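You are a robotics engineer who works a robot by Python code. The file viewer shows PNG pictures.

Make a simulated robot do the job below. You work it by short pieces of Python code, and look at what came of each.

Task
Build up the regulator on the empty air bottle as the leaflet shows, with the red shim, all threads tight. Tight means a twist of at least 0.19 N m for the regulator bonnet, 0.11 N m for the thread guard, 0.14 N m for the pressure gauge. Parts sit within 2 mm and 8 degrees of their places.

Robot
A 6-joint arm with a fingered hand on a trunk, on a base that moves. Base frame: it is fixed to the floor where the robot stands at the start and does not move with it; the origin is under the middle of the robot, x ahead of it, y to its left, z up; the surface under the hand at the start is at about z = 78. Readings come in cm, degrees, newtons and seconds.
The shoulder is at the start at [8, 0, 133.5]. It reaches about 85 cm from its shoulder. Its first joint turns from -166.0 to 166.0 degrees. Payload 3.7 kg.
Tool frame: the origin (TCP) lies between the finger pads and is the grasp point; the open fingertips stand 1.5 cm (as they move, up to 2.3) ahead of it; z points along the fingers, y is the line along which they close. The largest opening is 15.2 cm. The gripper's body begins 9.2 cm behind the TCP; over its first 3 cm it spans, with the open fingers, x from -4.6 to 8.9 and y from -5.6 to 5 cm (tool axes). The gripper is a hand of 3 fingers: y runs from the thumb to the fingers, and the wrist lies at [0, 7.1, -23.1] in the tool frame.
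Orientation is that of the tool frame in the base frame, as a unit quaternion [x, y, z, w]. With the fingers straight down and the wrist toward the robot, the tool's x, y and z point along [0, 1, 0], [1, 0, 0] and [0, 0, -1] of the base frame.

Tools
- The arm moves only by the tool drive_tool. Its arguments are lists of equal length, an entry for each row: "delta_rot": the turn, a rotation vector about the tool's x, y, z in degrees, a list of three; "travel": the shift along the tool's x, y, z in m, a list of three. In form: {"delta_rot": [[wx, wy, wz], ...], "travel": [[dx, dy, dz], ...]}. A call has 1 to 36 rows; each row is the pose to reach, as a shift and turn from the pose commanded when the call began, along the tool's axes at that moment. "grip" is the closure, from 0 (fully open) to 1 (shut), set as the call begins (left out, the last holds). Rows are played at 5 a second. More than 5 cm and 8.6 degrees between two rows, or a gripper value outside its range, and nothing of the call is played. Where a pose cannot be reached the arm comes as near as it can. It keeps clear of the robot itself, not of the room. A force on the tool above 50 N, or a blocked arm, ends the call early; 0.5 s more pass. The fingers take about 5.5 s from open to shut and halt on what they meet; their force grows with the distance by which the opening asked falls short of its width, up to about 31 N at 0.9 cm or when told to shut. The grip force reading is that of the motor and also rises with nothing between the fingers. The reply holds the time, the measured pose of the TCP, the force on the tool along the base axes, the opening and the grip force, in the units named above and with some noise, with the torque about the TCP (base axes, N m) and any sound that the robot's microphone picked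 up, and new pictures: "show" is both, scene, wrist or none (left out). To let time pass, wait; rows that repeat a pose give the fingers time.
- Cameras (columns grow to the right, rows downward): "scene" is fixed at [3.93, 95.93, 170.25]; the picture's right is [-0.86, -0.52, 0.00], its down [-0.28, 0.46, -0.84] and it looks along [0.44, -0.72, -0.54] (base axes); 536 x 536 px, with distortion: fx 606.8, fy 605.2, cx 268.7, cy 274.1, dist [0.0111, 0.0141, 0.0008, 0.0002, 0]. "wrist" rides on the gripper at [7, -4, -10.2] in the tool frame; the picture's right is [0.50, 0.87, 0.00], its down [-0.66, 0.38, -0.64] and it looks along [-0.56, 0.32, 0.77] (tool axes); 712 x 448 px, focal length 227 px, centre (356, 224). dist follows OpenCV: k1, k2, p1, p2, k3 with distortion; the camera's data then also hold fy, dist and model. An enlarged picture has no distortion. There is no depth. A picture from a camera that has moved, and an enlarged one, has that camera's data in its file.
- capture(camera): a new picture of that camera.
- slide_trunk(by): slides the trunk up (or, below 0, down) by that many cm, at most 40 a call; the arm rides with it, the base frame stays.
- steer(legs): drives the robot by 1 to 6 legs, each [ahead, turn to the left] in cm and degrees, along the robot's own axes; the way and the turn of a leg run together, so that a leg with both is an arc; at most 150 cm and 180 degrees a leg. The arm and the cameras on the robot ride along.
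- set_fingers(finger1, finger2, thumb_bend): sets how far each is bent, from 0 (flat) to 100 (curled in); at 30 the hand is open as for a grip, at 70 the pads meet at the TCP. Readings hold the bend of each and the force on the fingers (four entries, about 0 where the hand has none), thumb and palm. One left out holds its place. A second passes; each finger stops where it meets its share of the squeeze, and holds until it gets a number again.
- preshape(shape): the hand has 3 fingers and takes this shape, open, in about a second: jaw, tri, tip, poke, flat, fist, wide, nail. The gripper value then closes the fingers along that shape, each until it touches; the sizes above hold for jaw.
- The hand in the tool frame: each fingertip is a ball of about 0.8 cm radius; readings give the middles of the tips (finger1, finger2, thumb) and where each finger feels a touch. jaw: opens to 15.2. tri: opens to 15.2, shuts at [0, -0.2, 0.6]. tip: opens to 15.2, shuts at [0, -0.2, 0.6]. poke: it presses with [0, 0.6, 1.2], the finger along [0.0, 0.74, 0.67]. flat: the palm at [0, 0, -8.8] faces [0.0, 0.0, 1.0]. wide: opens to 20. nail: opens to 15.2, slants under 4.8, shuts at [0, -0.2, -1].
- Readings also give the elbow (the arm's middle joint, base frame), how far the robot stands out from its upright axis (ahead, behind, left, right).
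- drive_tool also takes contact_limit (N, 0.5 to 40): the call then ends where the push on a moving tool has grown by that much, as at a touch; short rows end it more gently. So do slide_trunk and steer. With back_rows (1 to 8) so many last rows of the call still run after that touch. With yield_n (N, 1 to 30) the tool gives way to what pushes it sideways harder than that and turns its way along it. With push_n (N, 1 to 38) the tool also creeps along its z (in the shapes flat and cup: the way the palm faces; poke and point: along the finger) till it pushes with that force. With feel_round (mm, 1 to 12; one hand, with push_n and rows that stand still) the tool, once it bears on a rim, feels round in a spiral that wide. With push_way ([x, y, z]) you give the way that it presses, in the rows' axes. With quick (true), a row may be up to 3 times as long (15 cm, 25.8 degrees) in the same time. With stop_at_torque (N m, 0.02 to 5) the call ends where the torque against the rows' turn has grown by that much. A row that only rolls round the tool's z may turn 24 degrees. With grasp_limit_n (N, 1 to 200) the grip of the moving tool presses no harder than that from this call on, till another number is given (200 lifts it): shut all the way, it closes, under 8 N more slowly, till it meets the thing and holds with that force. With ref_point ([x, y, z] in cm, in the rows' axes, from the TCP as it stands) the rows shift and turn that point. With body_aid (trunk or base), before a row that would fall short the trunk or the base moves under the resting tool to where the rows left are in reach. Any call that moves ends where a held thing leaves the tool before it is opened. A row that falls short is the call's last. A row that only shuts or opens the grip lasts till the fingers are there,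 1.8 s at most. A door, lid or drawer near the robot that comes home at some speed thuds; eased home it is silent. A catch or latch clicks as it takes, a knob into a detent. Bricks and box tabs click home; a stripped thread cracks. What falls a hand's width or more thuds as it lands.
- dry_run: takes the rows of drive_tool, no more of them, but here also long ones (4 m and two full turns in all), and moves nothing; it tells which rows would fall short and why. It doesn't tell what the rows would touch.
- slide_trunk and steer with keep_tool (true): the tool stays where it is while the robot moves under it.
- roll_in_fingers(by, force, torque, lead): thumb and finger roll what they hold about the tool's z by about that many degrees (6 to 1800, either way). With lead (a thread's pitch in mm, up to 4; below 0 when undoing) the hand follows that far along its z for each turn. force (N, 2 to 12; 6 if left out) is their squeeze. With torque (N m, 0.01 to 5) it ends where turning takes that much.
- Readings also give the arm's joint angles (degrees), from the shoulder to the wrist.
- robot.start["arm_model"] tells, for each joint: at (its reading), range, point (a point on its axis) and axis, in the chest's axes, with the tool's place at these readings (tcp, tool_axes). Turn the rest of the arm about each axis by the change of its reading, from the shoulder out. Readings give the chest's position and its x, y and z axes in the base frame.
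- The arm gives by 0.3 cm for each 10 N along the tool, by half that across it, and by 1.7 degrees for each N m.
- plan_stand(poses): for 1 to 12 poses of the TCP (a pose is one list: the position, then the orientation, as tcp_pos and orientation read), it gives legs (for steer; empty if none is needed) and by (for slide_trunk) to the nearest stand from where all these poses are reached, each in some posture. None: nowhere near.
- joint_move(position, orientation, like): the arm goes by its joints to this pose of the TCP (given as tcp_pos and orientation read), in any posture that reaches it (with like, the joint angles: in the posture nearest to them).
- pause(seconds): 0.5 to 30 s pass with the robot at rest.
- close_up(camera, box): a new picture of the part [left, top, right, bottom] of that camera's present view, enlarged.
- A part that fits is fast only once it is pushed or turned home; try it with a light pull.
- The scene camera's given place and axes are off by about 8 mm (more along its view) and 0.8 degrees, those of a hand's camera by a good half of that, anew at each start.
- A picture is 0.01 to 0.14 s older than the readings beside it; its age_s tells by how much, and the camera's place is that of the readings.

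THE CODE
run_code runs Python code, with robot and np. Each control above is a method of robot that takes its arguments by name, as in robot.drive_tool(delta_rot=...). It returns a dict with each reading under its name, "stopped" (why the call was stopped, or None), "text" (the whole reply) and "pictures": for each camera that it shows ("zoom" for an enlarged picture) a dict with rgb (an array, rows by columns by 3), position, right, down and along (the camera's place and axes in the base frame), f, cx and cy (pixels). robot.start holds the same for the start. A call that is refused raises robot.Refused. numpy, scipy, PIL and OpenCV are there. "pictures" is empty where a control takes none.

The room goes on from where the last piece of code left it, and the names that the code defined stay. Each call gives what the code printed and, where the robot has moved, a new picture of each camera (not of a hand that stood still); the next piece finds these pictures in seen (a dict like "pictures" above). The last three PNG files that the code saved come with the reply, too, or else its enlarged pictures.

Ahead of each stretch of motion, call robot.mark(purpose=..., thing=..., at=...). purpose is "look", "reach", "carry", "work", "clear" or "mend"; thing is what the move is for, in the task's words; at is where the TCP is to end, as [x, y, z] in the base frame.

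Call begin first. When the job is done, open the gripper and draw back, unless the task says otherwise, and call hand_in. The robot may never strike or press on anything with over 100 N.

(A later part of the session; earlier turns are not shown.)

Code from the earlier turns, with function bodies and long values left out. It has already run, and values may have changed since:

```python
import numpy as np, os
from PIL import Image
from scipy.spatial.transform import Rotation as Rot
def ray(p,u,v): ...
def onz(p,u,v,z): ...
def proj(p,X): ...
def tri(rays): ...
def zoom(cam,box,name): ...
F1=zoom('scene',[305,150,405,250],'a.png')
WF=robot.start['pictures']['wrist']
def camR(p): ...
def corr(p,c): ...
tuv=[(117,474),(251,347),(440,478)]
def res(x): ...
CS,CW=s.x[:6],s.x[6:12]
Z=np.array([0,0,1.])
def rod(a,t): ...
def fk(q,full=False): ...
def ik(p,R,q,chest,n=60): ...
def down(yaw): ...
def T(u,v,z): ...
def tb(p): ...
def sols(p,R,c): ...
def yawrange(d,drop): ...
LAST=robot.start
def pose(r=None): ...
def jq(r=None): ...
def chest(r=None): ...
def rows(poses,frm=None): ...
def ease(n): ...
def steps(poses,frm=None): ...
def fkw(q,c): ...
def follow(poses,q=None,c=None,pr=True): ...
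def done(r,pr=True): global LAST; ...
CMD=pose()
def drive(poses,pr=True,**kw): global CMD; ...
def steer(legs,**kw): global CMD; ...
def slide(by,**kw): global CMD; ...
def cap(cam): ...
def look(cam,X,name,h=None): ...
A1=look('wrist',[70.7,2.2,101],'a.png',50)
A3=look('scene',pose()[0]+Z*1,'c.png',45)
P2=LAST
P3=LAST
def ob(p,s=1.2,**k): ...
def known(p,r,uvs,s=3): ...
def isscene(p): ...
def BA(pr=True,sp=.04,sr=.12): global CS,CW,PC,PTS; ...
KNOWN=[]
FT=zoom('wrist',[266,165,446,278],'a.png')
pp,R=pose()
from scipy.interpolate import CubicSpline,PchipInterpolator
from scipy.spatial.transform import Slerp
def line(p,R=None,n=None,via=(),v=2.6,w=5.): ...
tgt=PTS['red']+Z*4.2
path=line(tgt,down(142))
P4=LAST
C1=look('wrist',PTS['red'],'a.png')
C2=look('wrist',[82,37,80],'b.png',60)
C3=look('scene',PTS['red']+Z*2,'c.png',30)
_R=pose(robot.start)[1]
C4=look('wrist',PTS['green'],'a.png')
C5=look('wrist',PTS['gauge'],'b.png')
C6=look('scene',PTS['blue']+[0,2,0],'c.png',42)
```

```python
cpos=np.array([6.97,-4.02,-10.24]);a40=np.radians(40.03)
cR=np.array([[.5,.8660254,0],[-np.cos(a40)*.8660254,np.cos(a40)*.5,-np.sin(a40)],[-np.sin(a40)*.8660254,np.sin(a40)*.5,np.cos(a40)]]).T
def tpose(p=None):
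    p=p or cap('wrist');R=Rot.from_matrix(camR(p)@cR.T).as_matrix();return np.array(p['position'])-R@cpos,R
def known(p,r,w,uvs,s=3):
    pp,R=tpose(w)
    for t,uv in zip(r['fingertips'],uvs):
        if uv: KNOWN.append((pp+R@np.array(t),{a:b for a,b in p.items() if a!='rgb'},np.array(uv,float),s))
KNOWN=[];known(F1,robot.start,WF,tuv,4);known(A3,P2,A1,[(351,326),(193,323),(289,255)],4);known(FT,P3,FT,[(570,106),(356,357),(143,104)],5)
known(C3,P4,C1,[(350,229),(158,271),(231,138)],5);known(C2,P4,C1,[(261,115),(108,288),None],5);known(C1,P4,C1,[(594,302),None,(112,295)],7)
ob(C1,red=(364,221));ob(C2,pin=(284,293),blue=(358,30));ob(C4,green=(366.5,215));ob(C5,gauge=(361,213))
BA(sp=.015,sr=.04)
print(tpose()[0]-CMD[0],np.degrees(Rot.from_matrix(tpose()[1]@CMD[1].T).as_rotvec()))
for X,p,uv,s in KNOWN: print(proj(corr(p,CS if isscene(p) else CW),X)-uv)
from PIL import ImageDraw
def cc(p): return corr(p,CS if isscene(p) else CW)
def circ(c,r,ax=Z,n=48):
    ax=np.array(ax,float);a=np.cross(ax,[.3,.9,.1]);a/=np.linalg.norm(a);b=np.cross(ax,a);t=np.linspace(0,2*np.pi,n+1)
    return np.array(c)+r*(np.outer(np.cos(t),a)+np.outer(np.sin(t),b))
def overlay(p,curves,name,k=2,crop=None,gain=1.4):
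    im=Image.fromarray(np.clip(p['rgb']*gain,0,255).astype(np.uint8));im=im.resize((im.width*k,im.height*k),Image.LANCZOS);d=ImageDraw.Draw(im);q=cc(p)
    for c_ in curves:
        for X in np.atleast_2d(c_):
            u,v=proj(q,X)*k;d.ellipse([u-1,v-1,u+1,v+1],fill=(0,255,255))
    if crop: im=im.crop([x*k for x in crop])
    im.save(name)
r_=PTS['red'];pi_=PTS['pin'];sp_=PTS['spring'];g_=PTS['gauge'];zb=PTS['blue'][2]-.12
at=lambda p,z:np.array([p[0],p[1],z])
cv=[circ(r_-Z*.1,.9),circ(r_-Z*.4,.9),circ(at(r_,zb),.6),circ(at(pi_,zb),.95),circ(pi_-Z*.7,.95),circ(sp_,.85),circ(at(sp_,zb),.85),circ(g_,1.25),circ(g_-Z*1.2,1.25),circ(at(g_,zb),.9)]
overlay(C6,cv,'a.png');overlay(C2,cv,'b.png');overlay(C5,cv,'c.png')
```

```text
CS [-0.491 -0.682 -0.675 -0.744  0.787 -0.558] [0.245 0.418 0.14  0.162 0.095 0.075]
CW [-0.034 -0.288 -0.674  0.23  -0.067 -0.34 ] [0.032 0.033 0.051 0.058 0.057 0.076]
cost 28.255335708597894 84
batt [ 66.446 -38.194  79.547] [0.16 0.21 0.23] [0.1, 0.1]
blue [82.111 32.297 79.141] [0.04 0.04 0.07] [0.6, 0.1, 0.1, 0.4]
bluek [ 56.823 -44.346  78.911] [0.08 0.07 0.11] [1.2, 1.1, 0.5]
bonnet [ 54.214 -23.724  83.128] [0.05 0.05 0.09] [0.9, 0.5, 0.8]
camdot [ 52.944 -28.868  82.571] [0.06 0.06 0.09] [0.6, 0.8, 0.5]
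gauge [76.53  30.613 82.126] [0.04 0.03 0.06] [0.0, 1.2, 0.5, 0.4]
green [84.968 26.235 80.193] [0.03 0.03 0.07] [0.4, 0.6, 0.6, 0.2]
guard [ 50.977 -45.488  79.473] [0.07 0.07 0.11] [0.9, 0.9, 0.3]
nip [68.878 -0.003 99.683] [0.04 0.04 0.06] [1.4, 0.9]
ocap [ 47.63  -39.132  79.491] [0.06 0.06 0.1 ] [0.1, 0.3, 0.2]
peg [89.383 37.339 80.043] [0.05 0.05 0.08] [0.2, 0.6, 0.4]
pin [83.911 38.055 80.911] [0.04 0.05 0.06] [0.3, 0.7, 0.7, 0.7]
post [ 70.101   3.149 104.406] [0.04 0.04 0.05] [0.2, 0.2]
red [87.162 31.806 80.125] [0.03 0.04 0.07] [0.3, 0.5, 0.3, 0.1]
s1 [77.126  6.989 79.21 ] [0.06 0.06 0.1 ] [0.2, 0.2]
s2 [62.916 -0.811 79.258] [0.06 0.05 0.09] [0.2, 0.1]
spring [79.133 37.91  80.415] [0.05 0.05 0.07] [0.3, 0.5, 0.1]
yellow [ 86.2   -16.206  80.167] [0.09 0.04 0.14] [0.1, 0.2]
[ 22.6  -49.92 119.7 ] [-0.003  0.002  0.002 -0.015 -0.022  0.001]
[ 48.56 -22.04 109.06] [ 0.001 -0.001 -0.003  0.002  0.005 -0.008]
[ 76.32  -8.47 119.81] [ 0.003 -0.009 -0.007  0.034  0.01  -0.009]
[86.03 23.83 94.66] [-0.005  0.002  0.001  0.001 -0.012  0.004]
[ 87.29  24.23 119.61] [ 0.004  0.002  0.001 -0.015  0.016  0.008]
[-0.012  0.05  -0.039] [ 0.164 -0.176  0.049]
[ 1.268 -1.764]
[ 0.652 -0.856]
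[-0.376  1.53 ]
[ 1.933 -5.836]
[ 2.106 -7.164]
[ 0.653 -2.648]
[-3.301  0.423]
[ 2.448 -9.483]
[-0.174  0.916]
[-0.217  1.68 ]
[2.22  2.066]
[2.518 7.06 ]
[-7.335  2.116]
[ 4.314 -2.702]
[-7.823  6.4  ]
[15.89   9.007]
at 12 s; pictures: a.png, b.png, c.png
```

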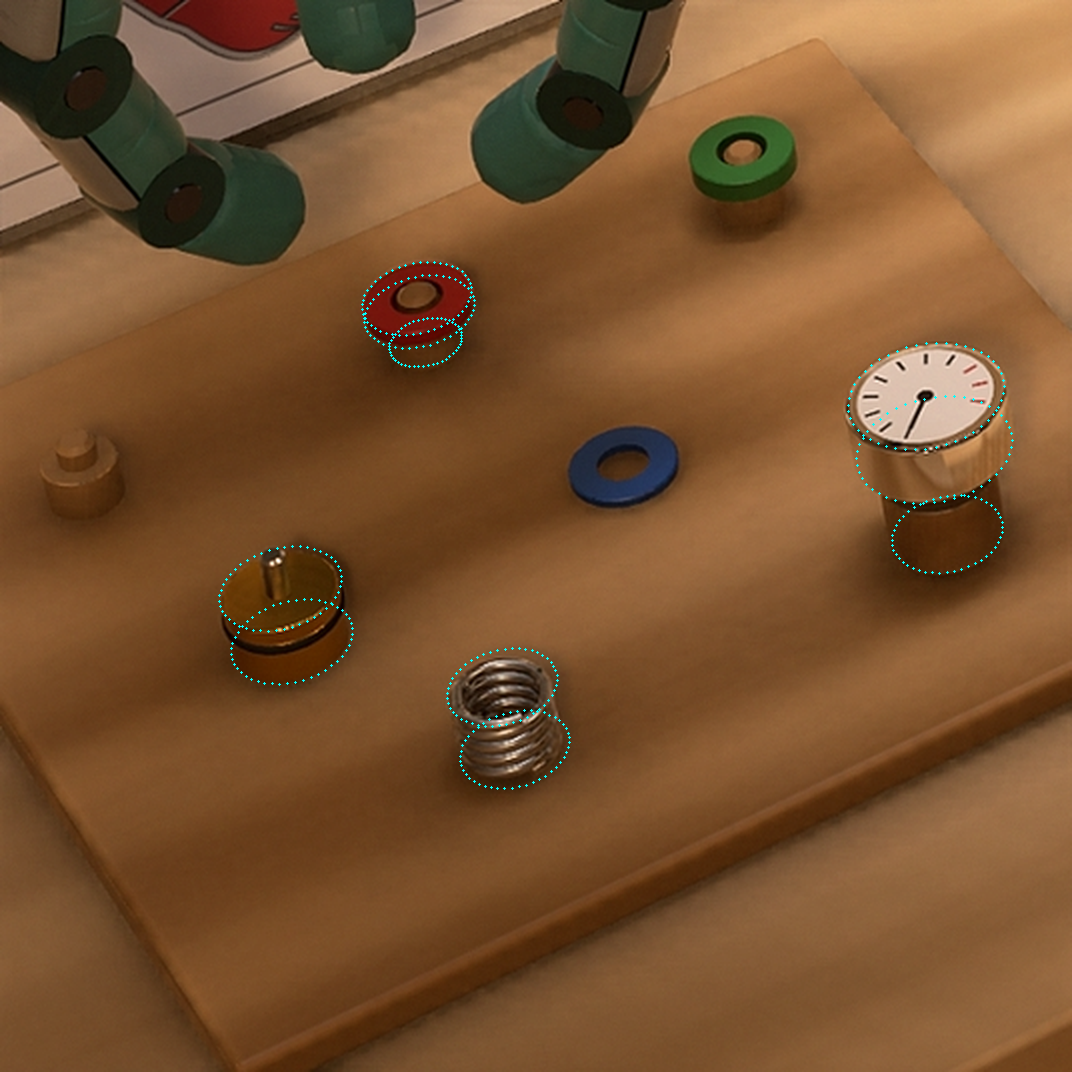

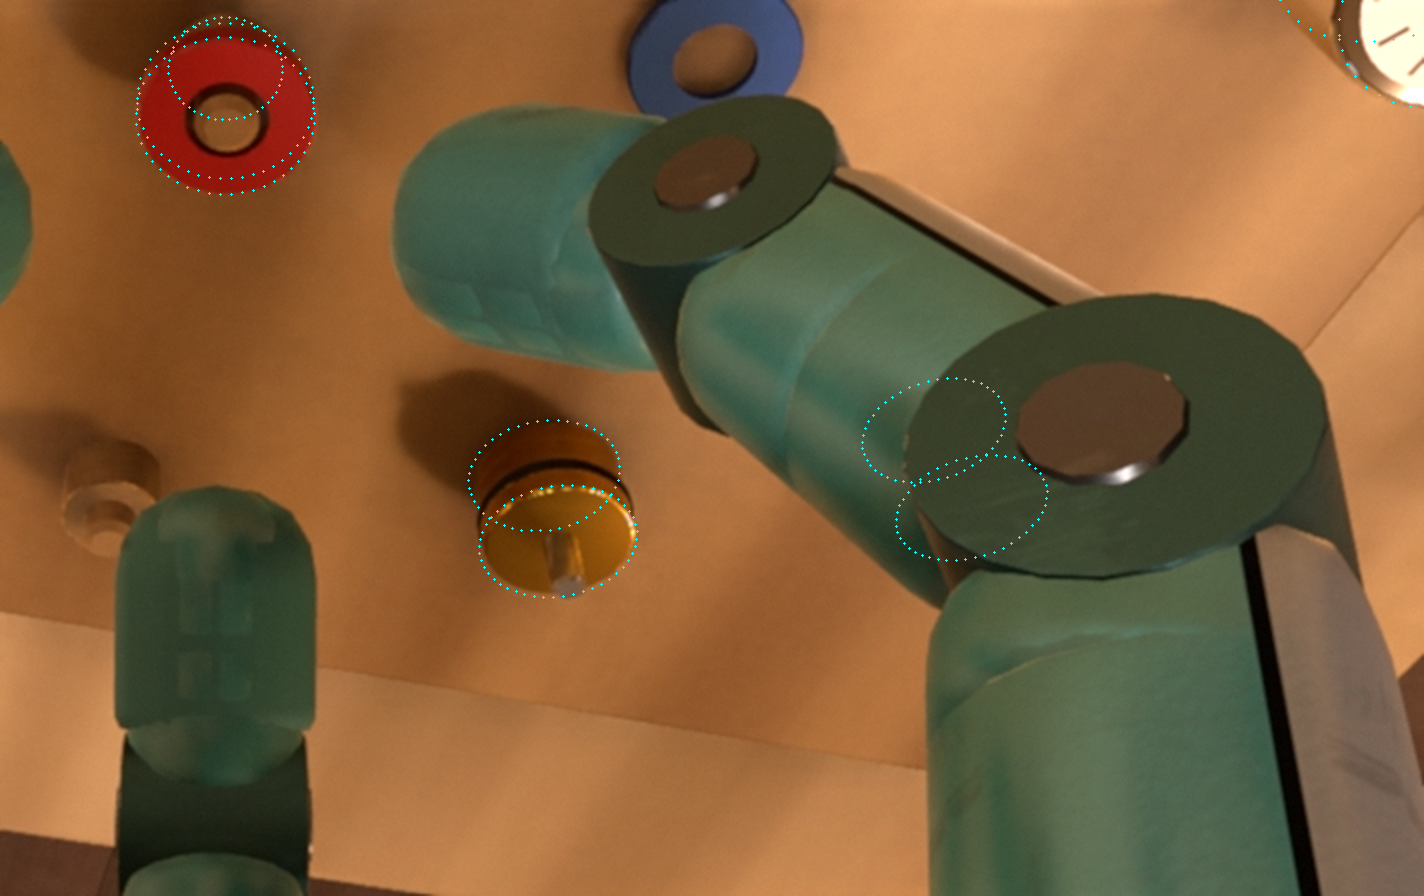

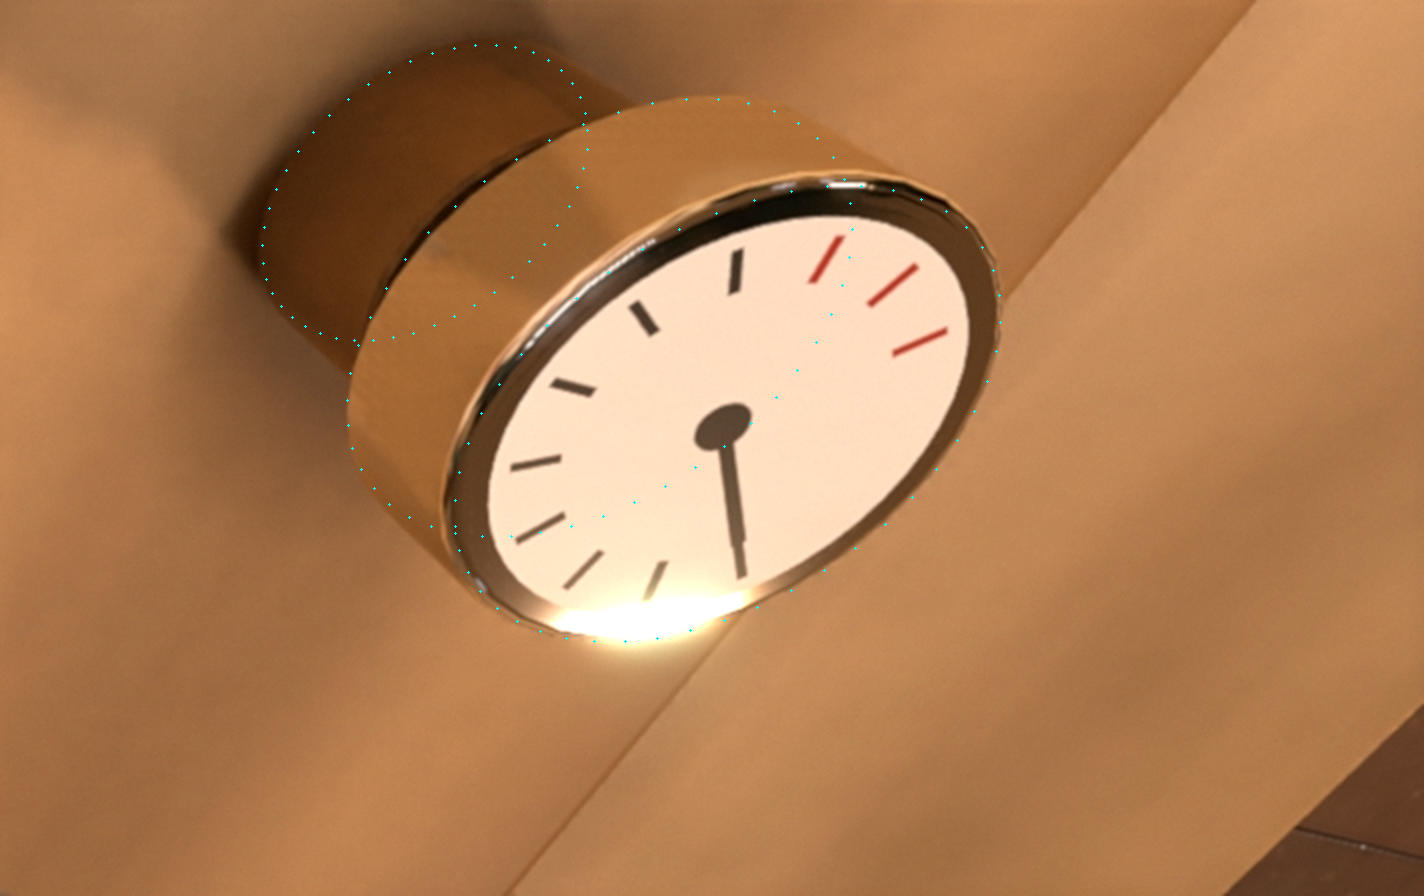

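```python
def sync():
    global CMD
    CMD=tpose();return CMD
def drive(poses,pr=True,**kw):
    r=robot.drive_tool(**rows(poses,CMD),**kw)
    done(r,pr);sync()
    print('tool',CMD[0],'err',CMD[0]-poses[-1][0],np.degrees(Rot.from_matrix(CMD[1]@poses[-1][1].T).as_rotvec()),'stopped',r['stopped'])
    return r
def slide(by,**kw):
    r=done(robot.slide_trunk(by=by,**kw));sync();print('tool',CMD[0]);return r
def steer(legs,**kw):
    r=done(robot.steer(legs=legs,**kw));sync();print('tool',CMD[0]);return r
def tipsw(): return [CMD[0]+CMD[1]@np.array(t) for t in LAST['fingertips']]
sync()
tgt=at(PTS['red'],80.5)
robot.mark(purpose='reach',thing='red shim',at=tgt.tolist())
drive(line(tgt,down(142),n=7),grip=0.82,contact_limit=3)
D1=look('wrist',PTS['red'],'a.png');D2=look('scene',PTS['red']+Z*.5,'b.png',22)
print(tipsw())
```

```text
t: 14.1
tcp_pos: [87.25, 31.7, 80.54]
orientation: [-0.439, 0.899, 0.001, 0.002]
force: [-0.2, 0.0, -0.9]
ft_torque: [0.0, 0.02, -0.01]
width: 2.76
grip_force: 0.1
shape: tip
bend: [63.0, 63.0, 63.0]
finger forces: [0.0, 0.0, 0.1, 0.0, 0.0, 0.0]
fingertips: [[1.85, 1.11, 0.64], [-1.95, 1.07, 0.51], [0.04, -2.22, 0.6]]
joint angles: [59.6, 30.5, 0.0, 62.2, -30.4, -65.7, -127.9]
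elbow: [55.27, 32.24, 105.9]
joints allow a turn about the tool's z of: [50.0, -30.0]
robot x, y, heading: [32.44, 22.21, 67.9]
chest position: [32.4, 21.97, 133.49]
tool [87.263 31.758 80.611] err [ 0.1   -0.048  0.111] [ 0.215 -0.069  0.094] stopped None
[array([85.251, 30.982, 79.966]), array([87.617, 33.955, 80.11 ]), array([88.99 , 30.364, 80.008])]
at 14 s; pictures: scene, wrist, a.png, b.png
```

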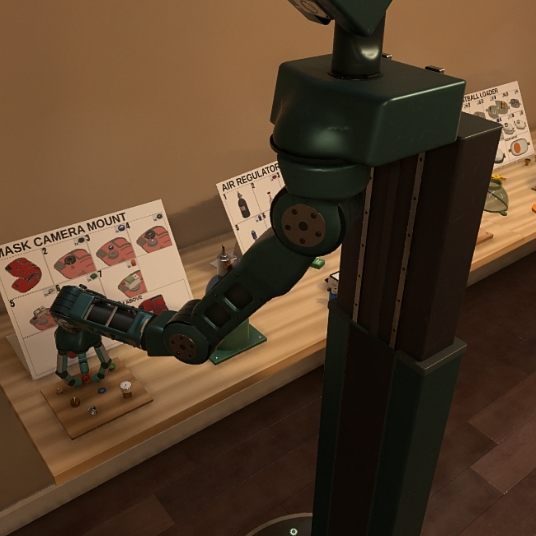

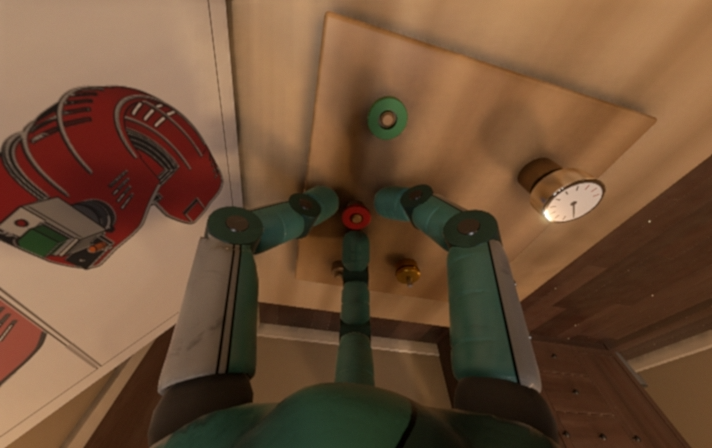

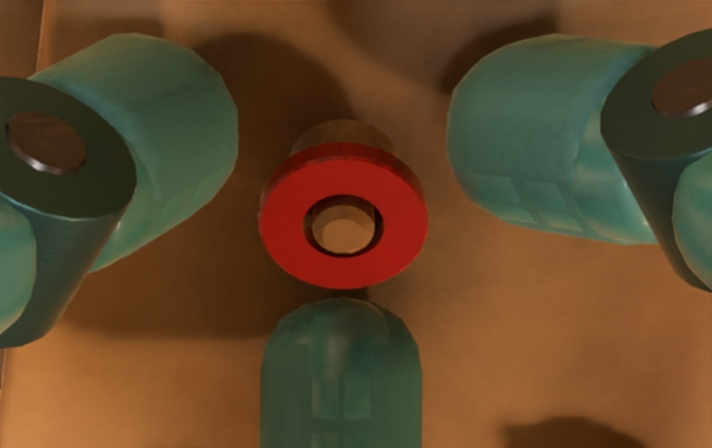

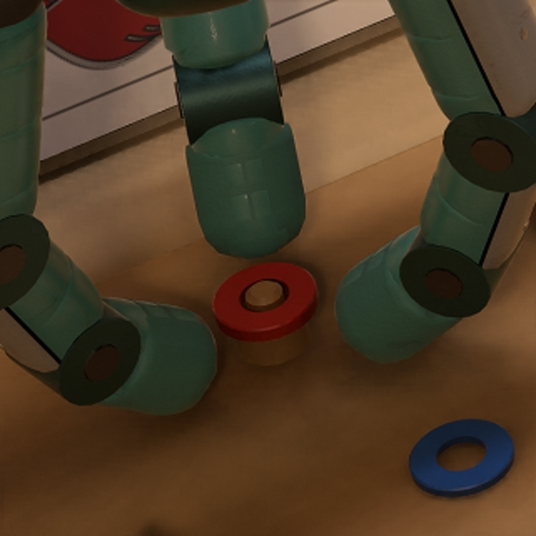

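```python
ob(D1,red=(343.5,234))
tgt=at(PTS['red'],80.5)
drive([(tgt,down(142))]*5,grip=1.0,grasp_limit_n=7)
D3=look('wrist',PTS['red'],'a.png');D4=look('scene',PTS['red']+Z*.5,'b.png',22)
print(tipsw())
```

```text
t: 15.6
tcp_pos: [87.09, 31.85, 80.35]
orientation: [-0.44, 0.898, -0.001, -0.003]
force: [-0.2, -0.1, -0.5]
mean force: [0.16, 0.05, 0.39]
ft_torque: [0.01, 0.0, 0.02]
width: 1.64
grip_force: 6.6
shape: tip
bend: [67.0, 67.0, 65.0]
finger forces: [5.3, 5.5, 0.0, 0.0, 5.8, 0.1]
fingertips: [[1.2, 0.69, 0.48], [-1.18, 0.71, 0.58], [0.06, -1.54, 0.47]]
touch: [[0.68, 0.26, 0.52], [-0.76, 0.28, 0.49], [-0.07, -0.83, 0.55]]
joint angles: [59.4, 30.7, 0.0, 61.5, -30.7, -65.7, -127.7]
elbow: [55.65, 32.06, 106.0]
joints allow a turn about the tool's z of: [50.0, -30.0]
robot x, y, heading: [32.44, 22.21, 67.9]
chest position: [32.41, 21.96, 133.48]
tool [87.097 31.714 80.334] err [-0.065 -0.092 -0.166] [-0.198  0.457  0.104] stopped None
[array([85.812, 31.189, 79.866]), array([87.257, 33.079, 79.748]), array([88.272, 30.719, 79.858])]
at 16 s; pictures: scene, wrist, a.png, b.png
```

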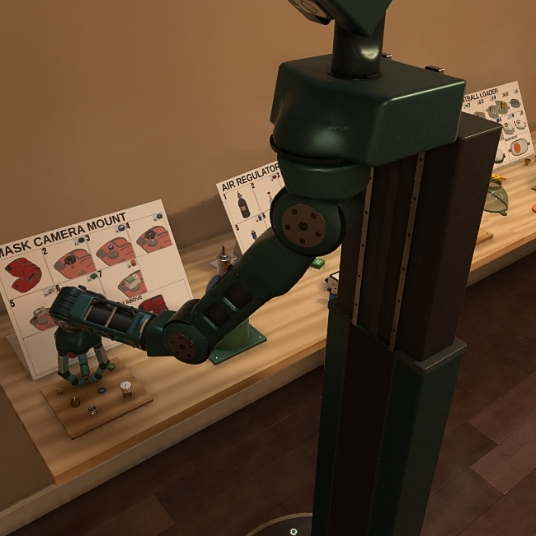

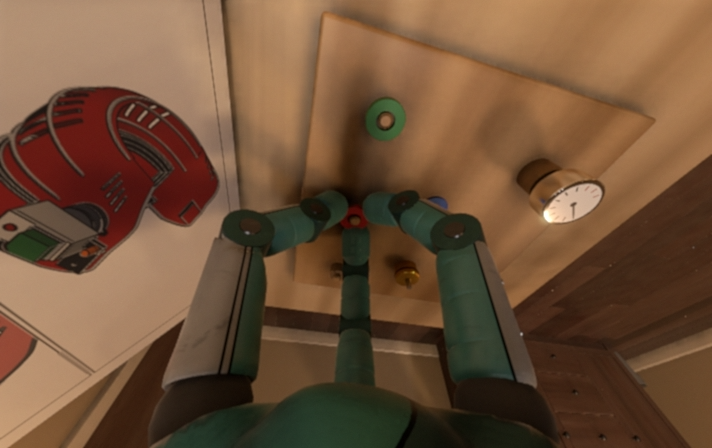

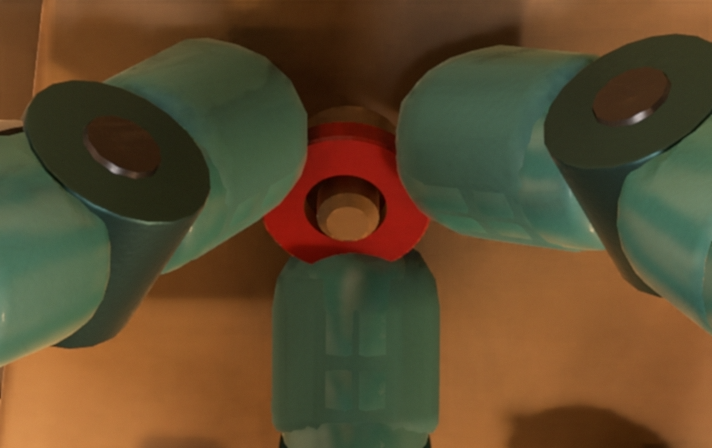

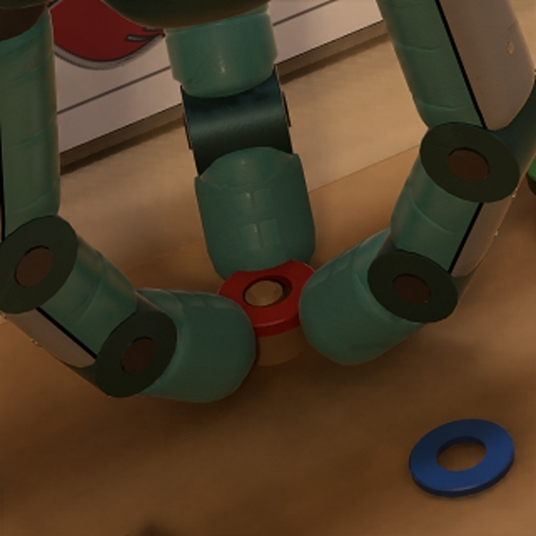

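```python
robot.mark(purpose='carry',thing='red shim',at=at(PTS['post'],102.7).tolist())
slide(14)
E0=look('wrist',CMD[0]-Z*.5,'a.png')
tgt=at(PTS['post'],106.6)
path=line(tgt,down(121),via=[[78,17,104.5],[72.5,7.5,107.2]]);o=follow(path);print(steps(path))
if LAST['width']>1.3 and o[:,-1].max()<.05:
    drive(path);P5=LAST
    E1=look('wrist',CMD[0]-Z*1.5,'b.png');E2=look('scene',CMD[0]-Z*3,'c.png',26)
```

```text
t: 17.9
tcp_pos: [87.07, 31.77, 94.45]
orientation: [-0.44, 0.898, -0.001, -0.003]
force: [-0.3, 0.1, -0.6]
ft_torque: [-0.01, 0.0, -0.02]
width: 1.53
grip_force: 7.2
shape: tip
bend: [67.0, 67.0, 65.0]
finger forces: [5.0, 5.9, 0.0, 0.0, 6.0, 0.0]
fingertips: [[1.15, 0.68, 0.58], [-1.21, 0.63, 0.63], [0.06, -1.54, 0.47]]
touch: [[0.74, 0.34, 0.56], [-0.85, 0.25, 0.53], [-0.1, -0.94, 0.61]]
joint angles: [59.4, 30.7, 0.0, 61.7, -30.7, -65.8, -127.8]
elbow: [55.79, 32.2, 119.88]
robot x, y, heading: [32.44, 22.21, 67.9]
chest position: [32.43, 21.97, 147.57]
tool [87.125 31.655 94.493]
jmin [  60.2   18.6   65.3  -30.   -93.3 -159.8    0. ] jmax [ 100.7   29.5  110.5  -16.4  -67.9 -129.3    0. ] end [ 100.7   18.6  109.3  -16.4  -90.8 -159.8    0. ]
(np.float64(2.9483957897793855), np.float64(1.7387151829159737))
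t: 21.6
tcp_pos: [69.86, 3.1, 106.49]
orientation: [-0.265, 0.964, -0.001, 0.001]
force: [0.4, -0.3, -0.4]
ft_torque: [0.02, -0.02, -0.01]
width: 1.54
grip_force: 6.5
shape: tip
bend: [67.0, 67.0, 66.0]
finger forces: [5.3, 6.3, 0.1, 0.0, 6.8, 0.0]
fingertips: [[1.28, 0.66, 0.48], [-1.25, 0.73, 0.6], [0.03, -1.44, 0.51]]
touch: [[0.68, 0.43, 0.55], [-0.76, 0.48, 0.58], [-0.08, -0.82, 0.51]]
joint angles: [100.7, 18.3, 0.0, 109.9, -16.6, -91.1, -159.7]
elbow: [47.27, 21.5, 116.06]
joints allow a turn about the tool's z of: [60.0, -10.0]
robot x, y, heading: [32.44, 22.21, 67.9]
chest position: [32.4, 21.95, 147.57]
tool [ 69.912   3.34  106.613] err [-0.189  0.191  0.013] [-0.097 -0.076 -0.122] stopped None
at 22 s; pictures: scene, wrist, a.png, b.png, c.png
```

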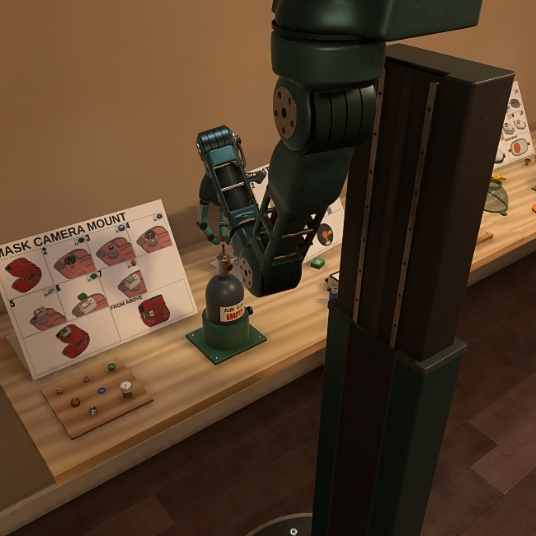

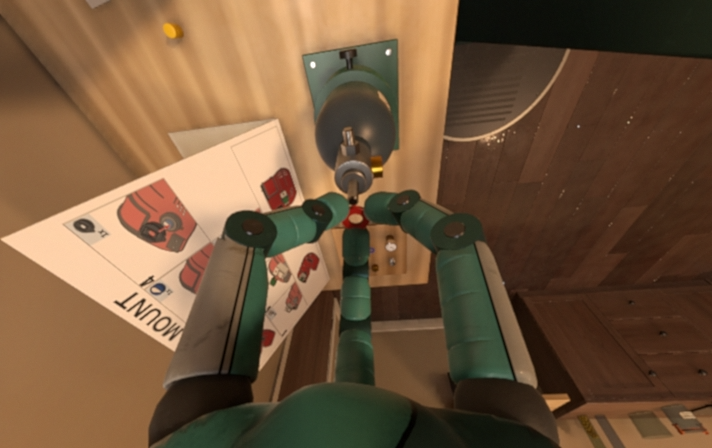

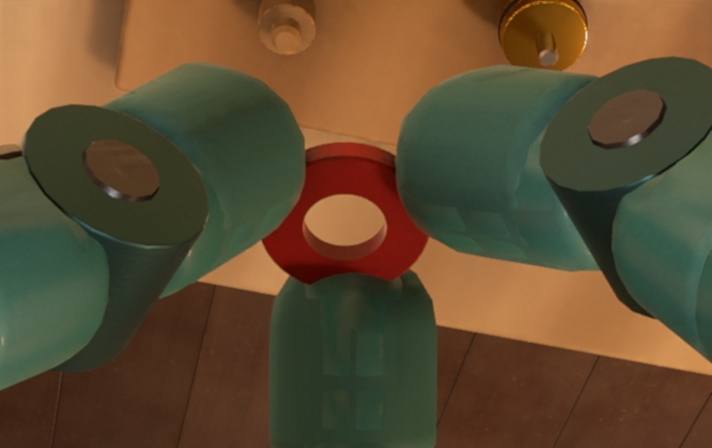

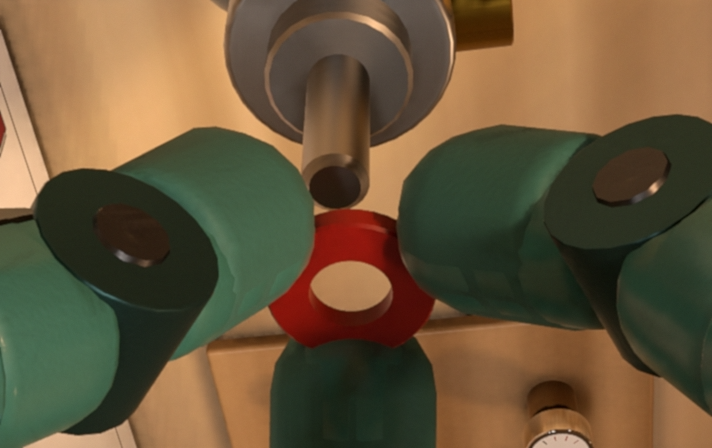

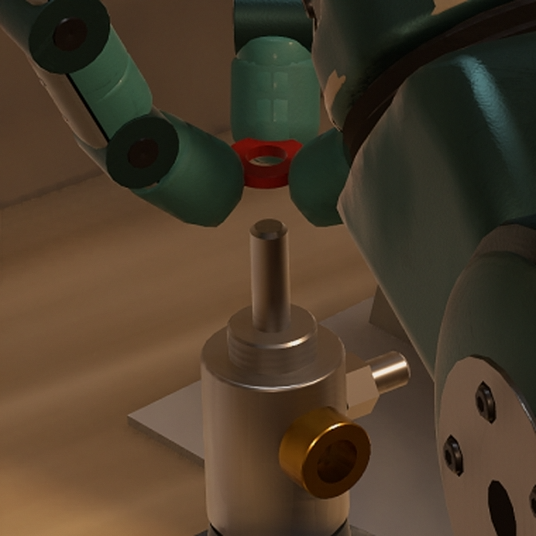

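```python
E3=look('wrist',at(PTS['post'],100.3),'a.png',42);E4=zoom('wrist',[140,0,420,176],'b.png')
ob(E1,post=(335,186));ob(E2,post=(269,227));ob(E0,pin=(548,58),peg=(286,41))
BA(sp=.015,sr=.04,pr=['post','red','pin','nip'])
H,e=tri([ray(cc(E1),351,286),ray(cc(E2),268,160)]);print(H,e,CMD[1].T@(H-CMD[0]))
Pp,e=tri([ray(cc(E1),335,186),ray(cc(E2),269,227)]);print(Pp,e)
po=PTS['post']
cv=[circ(po-Z*.1,.37),circ(at(po,102.0),.37),circ(at(po,101.95),.9),circ(at(po,101.15),1.45),circ(H+Z*.13,.43),circ(H+Z*.13,.875)]
overlay(E1,cv,'c.png')
```

```text
CS [-0.523 -0.444 -0.677 -0.647  0.795 -0.481] [0.232 0.357 0.131 0.141 0.09  0.06 ]
CW [ 0.004 -0.314 -0.667  0.168 -0.14  -0.404] [0.031 0.03  0.048 0.051 0.053 0.067]
cost 42.760877291442824 94
nip [68.89   0.003 99.684] [0.03 0.03 0.05] [1.5, 1.0]
pin [83.943 38.047 80.94 ] [0.03 0.04 0.06] [0.3, 0.5, 0.5, 0.8, 0.5]
post [ 70.107   3.158 104.415] [0.03 0.03 0.05] [0.3, 0.8, 0.4, 0.4]
red [87.213 31.805 80.196] [0.03 0.04 0.06] [0.9, 0.6, 0.5, 2.0, 2.0]
[ 22.6  -49.92 119.7 ] [-0.002  0.001  0.001 -0.006 -0.016  0.001]
[ 48.56 -22.04 109.06] [ 0.003 -0.001 -0.003  0.001  0.014 -0.009]
[ 65.98  -3.67 116.86] [-0.002 -0.007 -0.001  0.013 -0.004 -0.   ]
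[ 76.32  -8.47 119.81] [ 0.005 -0.001 -0.007  0.016  0.015 -0.001]
[86.03 23.83 94.66] [-0.028  0.02   0.004 -0.038 -0.06  -0.003]
[ 86.07  23.7  104.75] [-0.004 -0.001 -0.     0.004 -0.013  0.001]
[86.14 23.75 90.82] [ 0.029 -0.02  -0.001  0.035  0.051  0.001]
[ 87.29  24.23 119.61] [ 0.004  0.002  0.001 -0.013  0.017  0.007]
[ 69.965   3.327 106.181] [np.float64(0.00035723062012092314), np.float64(0.00035723062011543377)] [-0.039 -0.037  0.433]
[ 70.105   3.166 104.434] [np.float64(0.0011849767266579251), np.float64(0.001184976726664305)]
at 22 s; pictures: a.png, b.png, c.png
```

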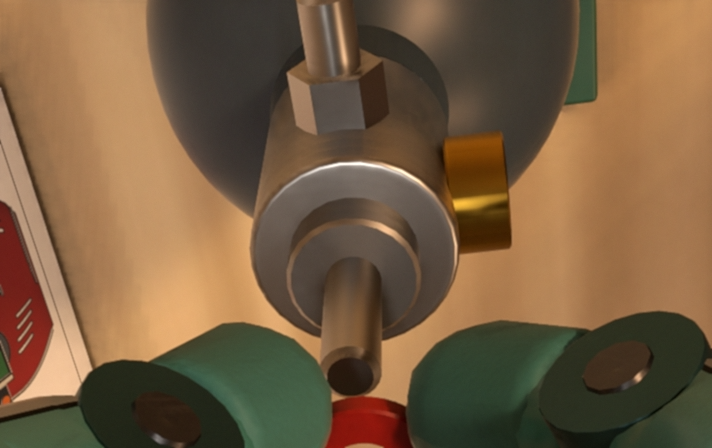

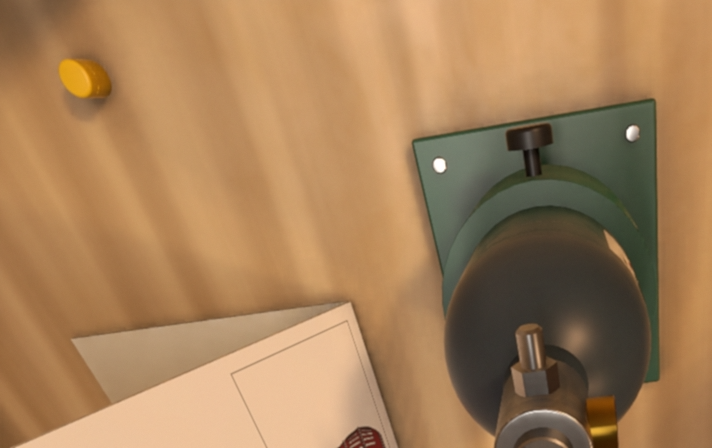

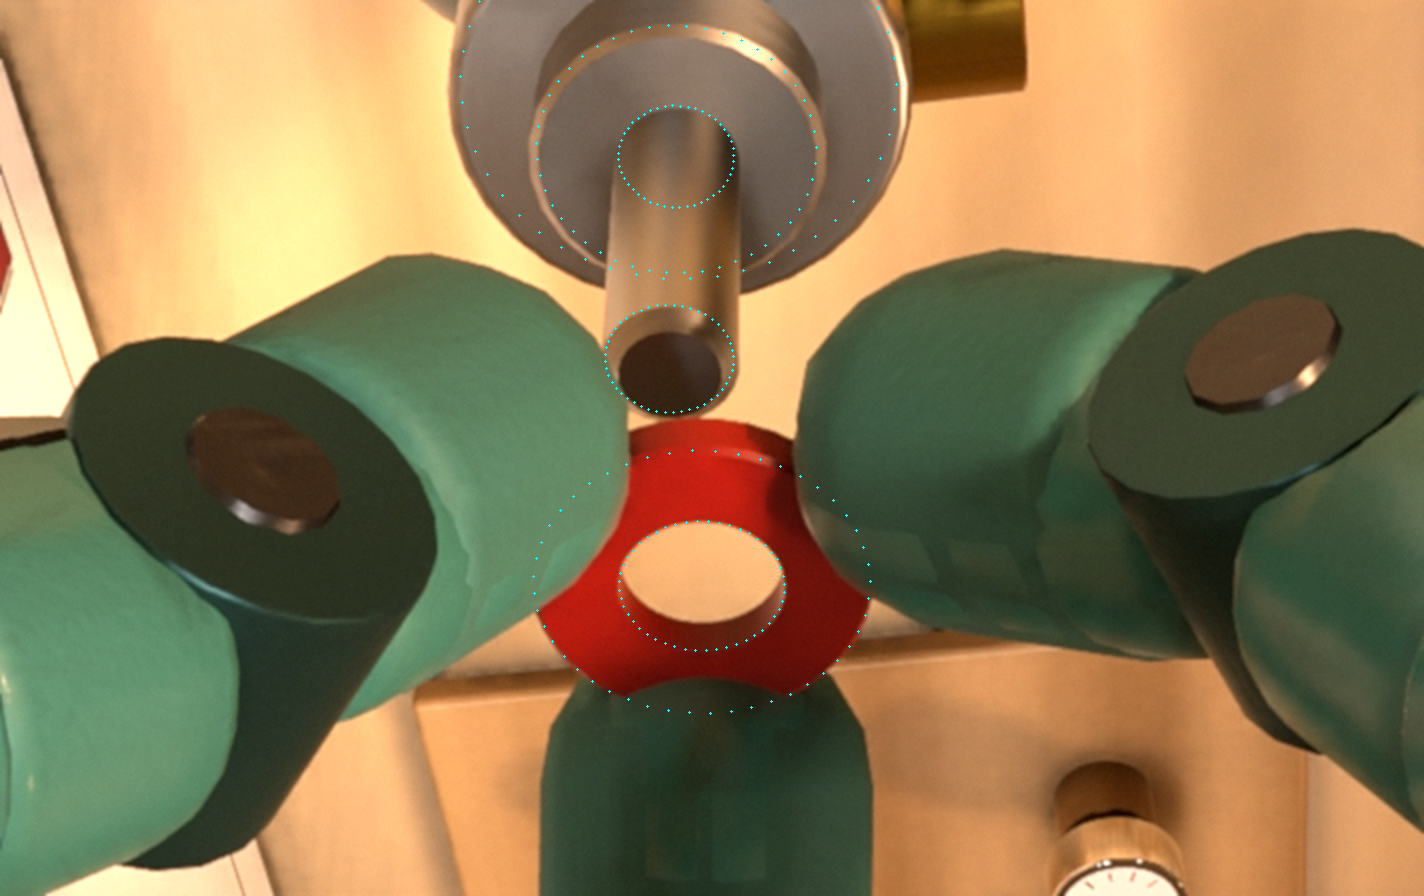

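```python
print(tpose()[0]-CMD[0])
hold=CMD[1].T@(H-CMD[0]);POST=np.array([70.105,3.163,104.425])
sync()
tgt=at(POST,104.8)-down(121)@hold
drive(line(tgt,down(121),n=4))
E5=look('wrist',CMD[0]-Z*1.,'a.png');E6=look('scene',CMD[0]-Z*1.5,'b.png',20)
print(tpose()[0]-CMD[0],CMD[0]+CMD[1]@hold-POST)
```

```text
[0. 0. 0.]
t: 22.9
tcp_pos: [70.09, 3.13, 105.29]
orientation: [-0.265, 0.964, -0.002, 0.0]
force: [0.3, -0.2, 0.4]
ft_torque: [-0.01, 0.0, -0.02]
width: 1.51
grip_force: 7.1
shape: tip
bend: [67.0, 67.0, 66.0]
finger forces: [4.8, 5.6, 0.1, 0.1, 5.9, 0.0]
fingertips: [[1.34, 0.66, 0.59], [-1.34, 0.84, 0.63], [0.03, -1.44, 0.51]]
touch: [[0.68, 0.46, 0.65], [-0.88, 0.45, 0.61], [-0.1, -0.93, 0.5]]
joint angles: [100.6, 17.4, 0.0, 107.9, -16.7, -88.4, -158.8]
elbow: [46.86, 21.84, 116.0]
joints allow a turn about the tool's z of: [60.0, -10.0]
robot x, y, heading: [32.44, 22.21, 67.9]
chest position: [32.41, 21.95, 147.57]
tool [ 70.028   3.254 105.161] err [-0.025  0.079 -0.071] [-0.097 -0.044 -0.212] stopped None
[0. 0. 0.] [-0.025  0.078  0.304]
at 23 s; pictures: scene, wrist, a.png, b.png
```

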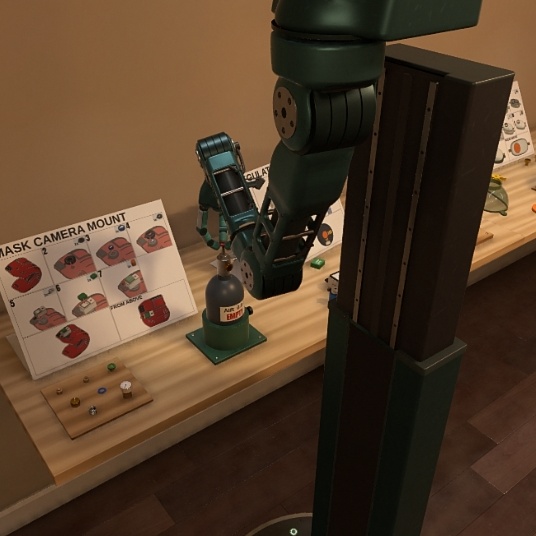

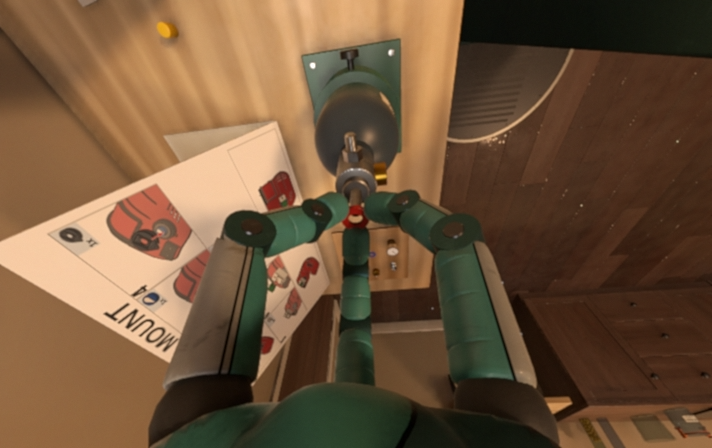

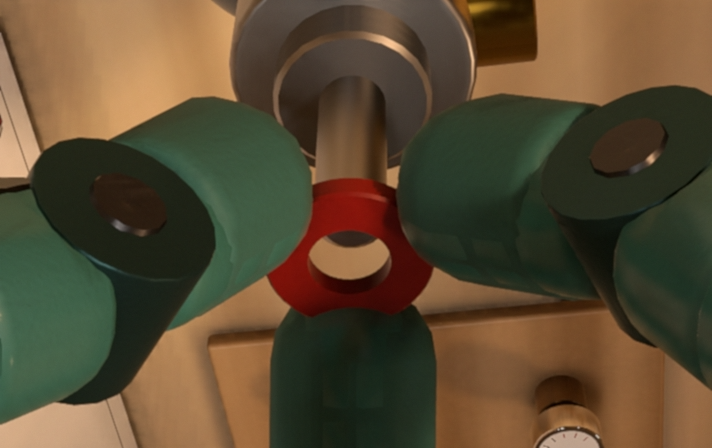

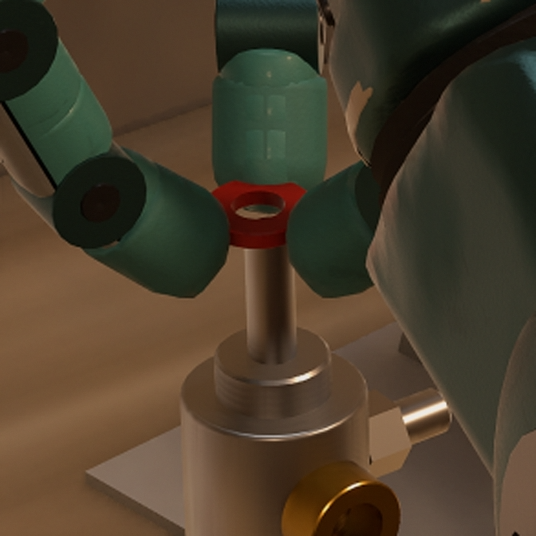

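```python
tgt=at(POST,102.5)-down(121)@hold
path=[(at(tgt,z),down(121)) for z in (105.05,104.85,104.65,104.4,104.0,103.6,103.25,103.05,102.95)]
drive(path,contact_limit=3)
E5=look('wrist',CMD[0]-Z*.5,'a.png');E6=look('scene',CMD[0]-Z*.5,'b.png',20)
print(CMD[0]+CMD[1]@hold-POST)
```

```text
t: 25.2
tcp_pos: [69.99, 3.04, 103.14]
orientation: [-0.27, 0.963, -0.001, -0.001]
force: [-1.0, -0.5, -0.8]
ft_torque: [-0.03, 0.03, 0.02]
width: 1.46
grip_force: 6.6
shape: tip
bend: [67.0, 67.0, 66.0]
finger forces: [5.8, 5.6, 0.0, 0.0, 6.7, 0.0]
fingertips: [[1.34, 0.66, 0.59], [-1.3, 0.66, 0.57], [0.02, -1.47, 0.51]]
touch: [[0.8, 0.44, 0.58], [-0.81, 0.32, 0.59], [-0.06, -0.85, 0.61]]
joint angles: [100.7, 15.9, 0.0, 105.0, -16.4, -84.0, -158.1]
elbow: [45.96, 22.68, 115.58]
joints allow a turn about the tool's z of: [70.0, -10.0]
robot x, y, heading: [32.44, 22.21, 67.9]
chest position: [32.21, 22.01, 147.43]
tool [ 70.027   3.018 103.001] err [-0.025 -0.157  0.051] [-0.18  -0.042  0.359] stopped None
[-0.025 -0.158 -1.857]
at 25 s; pictures: scene, wrist, a.png, b.png
```

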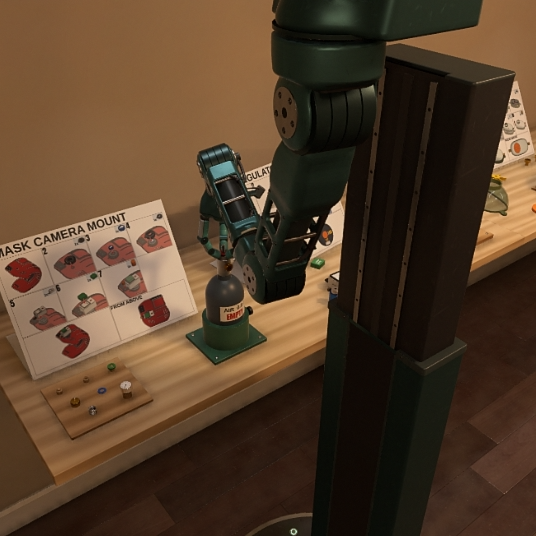

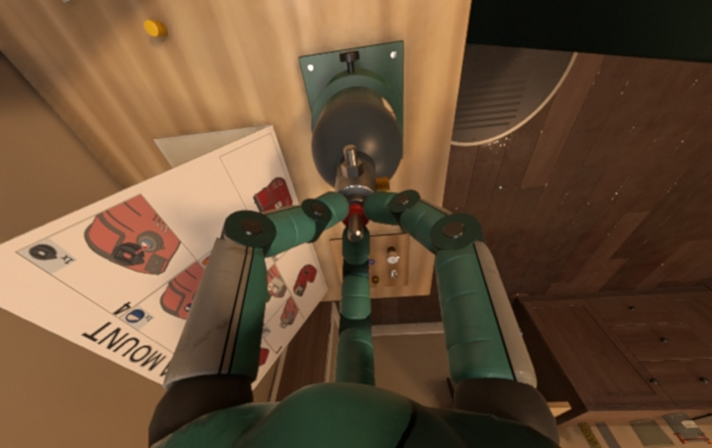

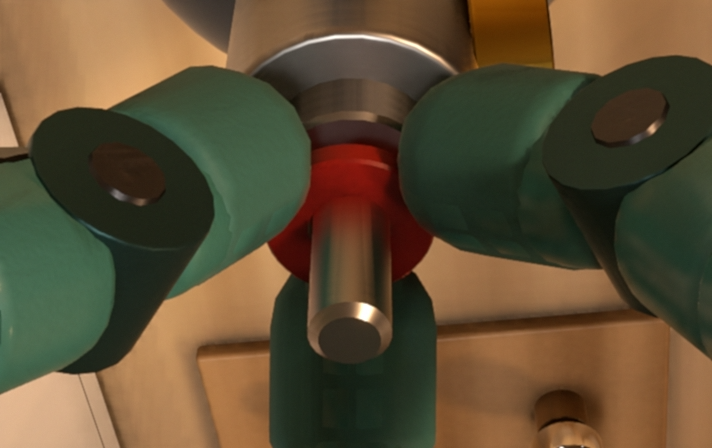

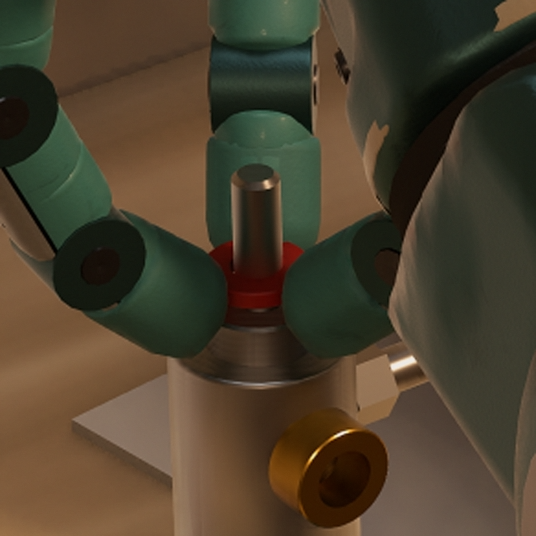

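```python
print(proj(cc(E5),POST),'obs 349,339',onz(cc(E5),349,339,POST[2])-POST)
robot.mark(purpose='clear',thing='red shim',at=at(POST,107.5).tolist())
p_=CMD[0].copy()
drive([(at(p_,z),down(121)) for z in (p_[2],p_[2],p_[2],103.6,104.8,106.3,107.3)],grip=0.8)
E7=look('wrist',POST-Z*2,'a.png');E8=look('scene',POST-Z*2,'b.png',20)
```

```text
[354.754 361.051] obs 349,339 [-0.089 -0.278  0.   ]
t: 27.1
tcp_pos: [70.08, 2.9, 107.32]
orientation: [-0.265, 0.964, 0.003, -0.001]
force: [0.8, 0.3, -0.2]
ft_torque: [0.01, -0.02, -0.03]
width: 2.91
grip_force: 0.0
shape: tip
bend: [62.0, 62.0, 63.0]
finger forces: [0.1, 0.0, 0.0, 0.0, 0.0, 0.0]
fingertips: [[2.01, 1.22, 0.67], [-1.96, 1.15, 0.58], [0.07, -2.33, 0.68]]
joint angles: [100.9, 19.5, 0.0, 109.8, -16.3, -92.5, -160.2]
elbow: [47.56, 21.21, 116.59]
joints allow a turn about the tool's z of: [60.0, -10.0]
robot x, y, heading: [32.44, 22.21, 67.9]
chest position: [32.39, 21.94, 147.41]
tool [ 70.107   2.999 107.441] err [ 0.08  -0.018  0.141] [ 0.339  0.152 -0.245] stopped None
at 27 s; pictures: scene, wrist, a.png, b.png
```

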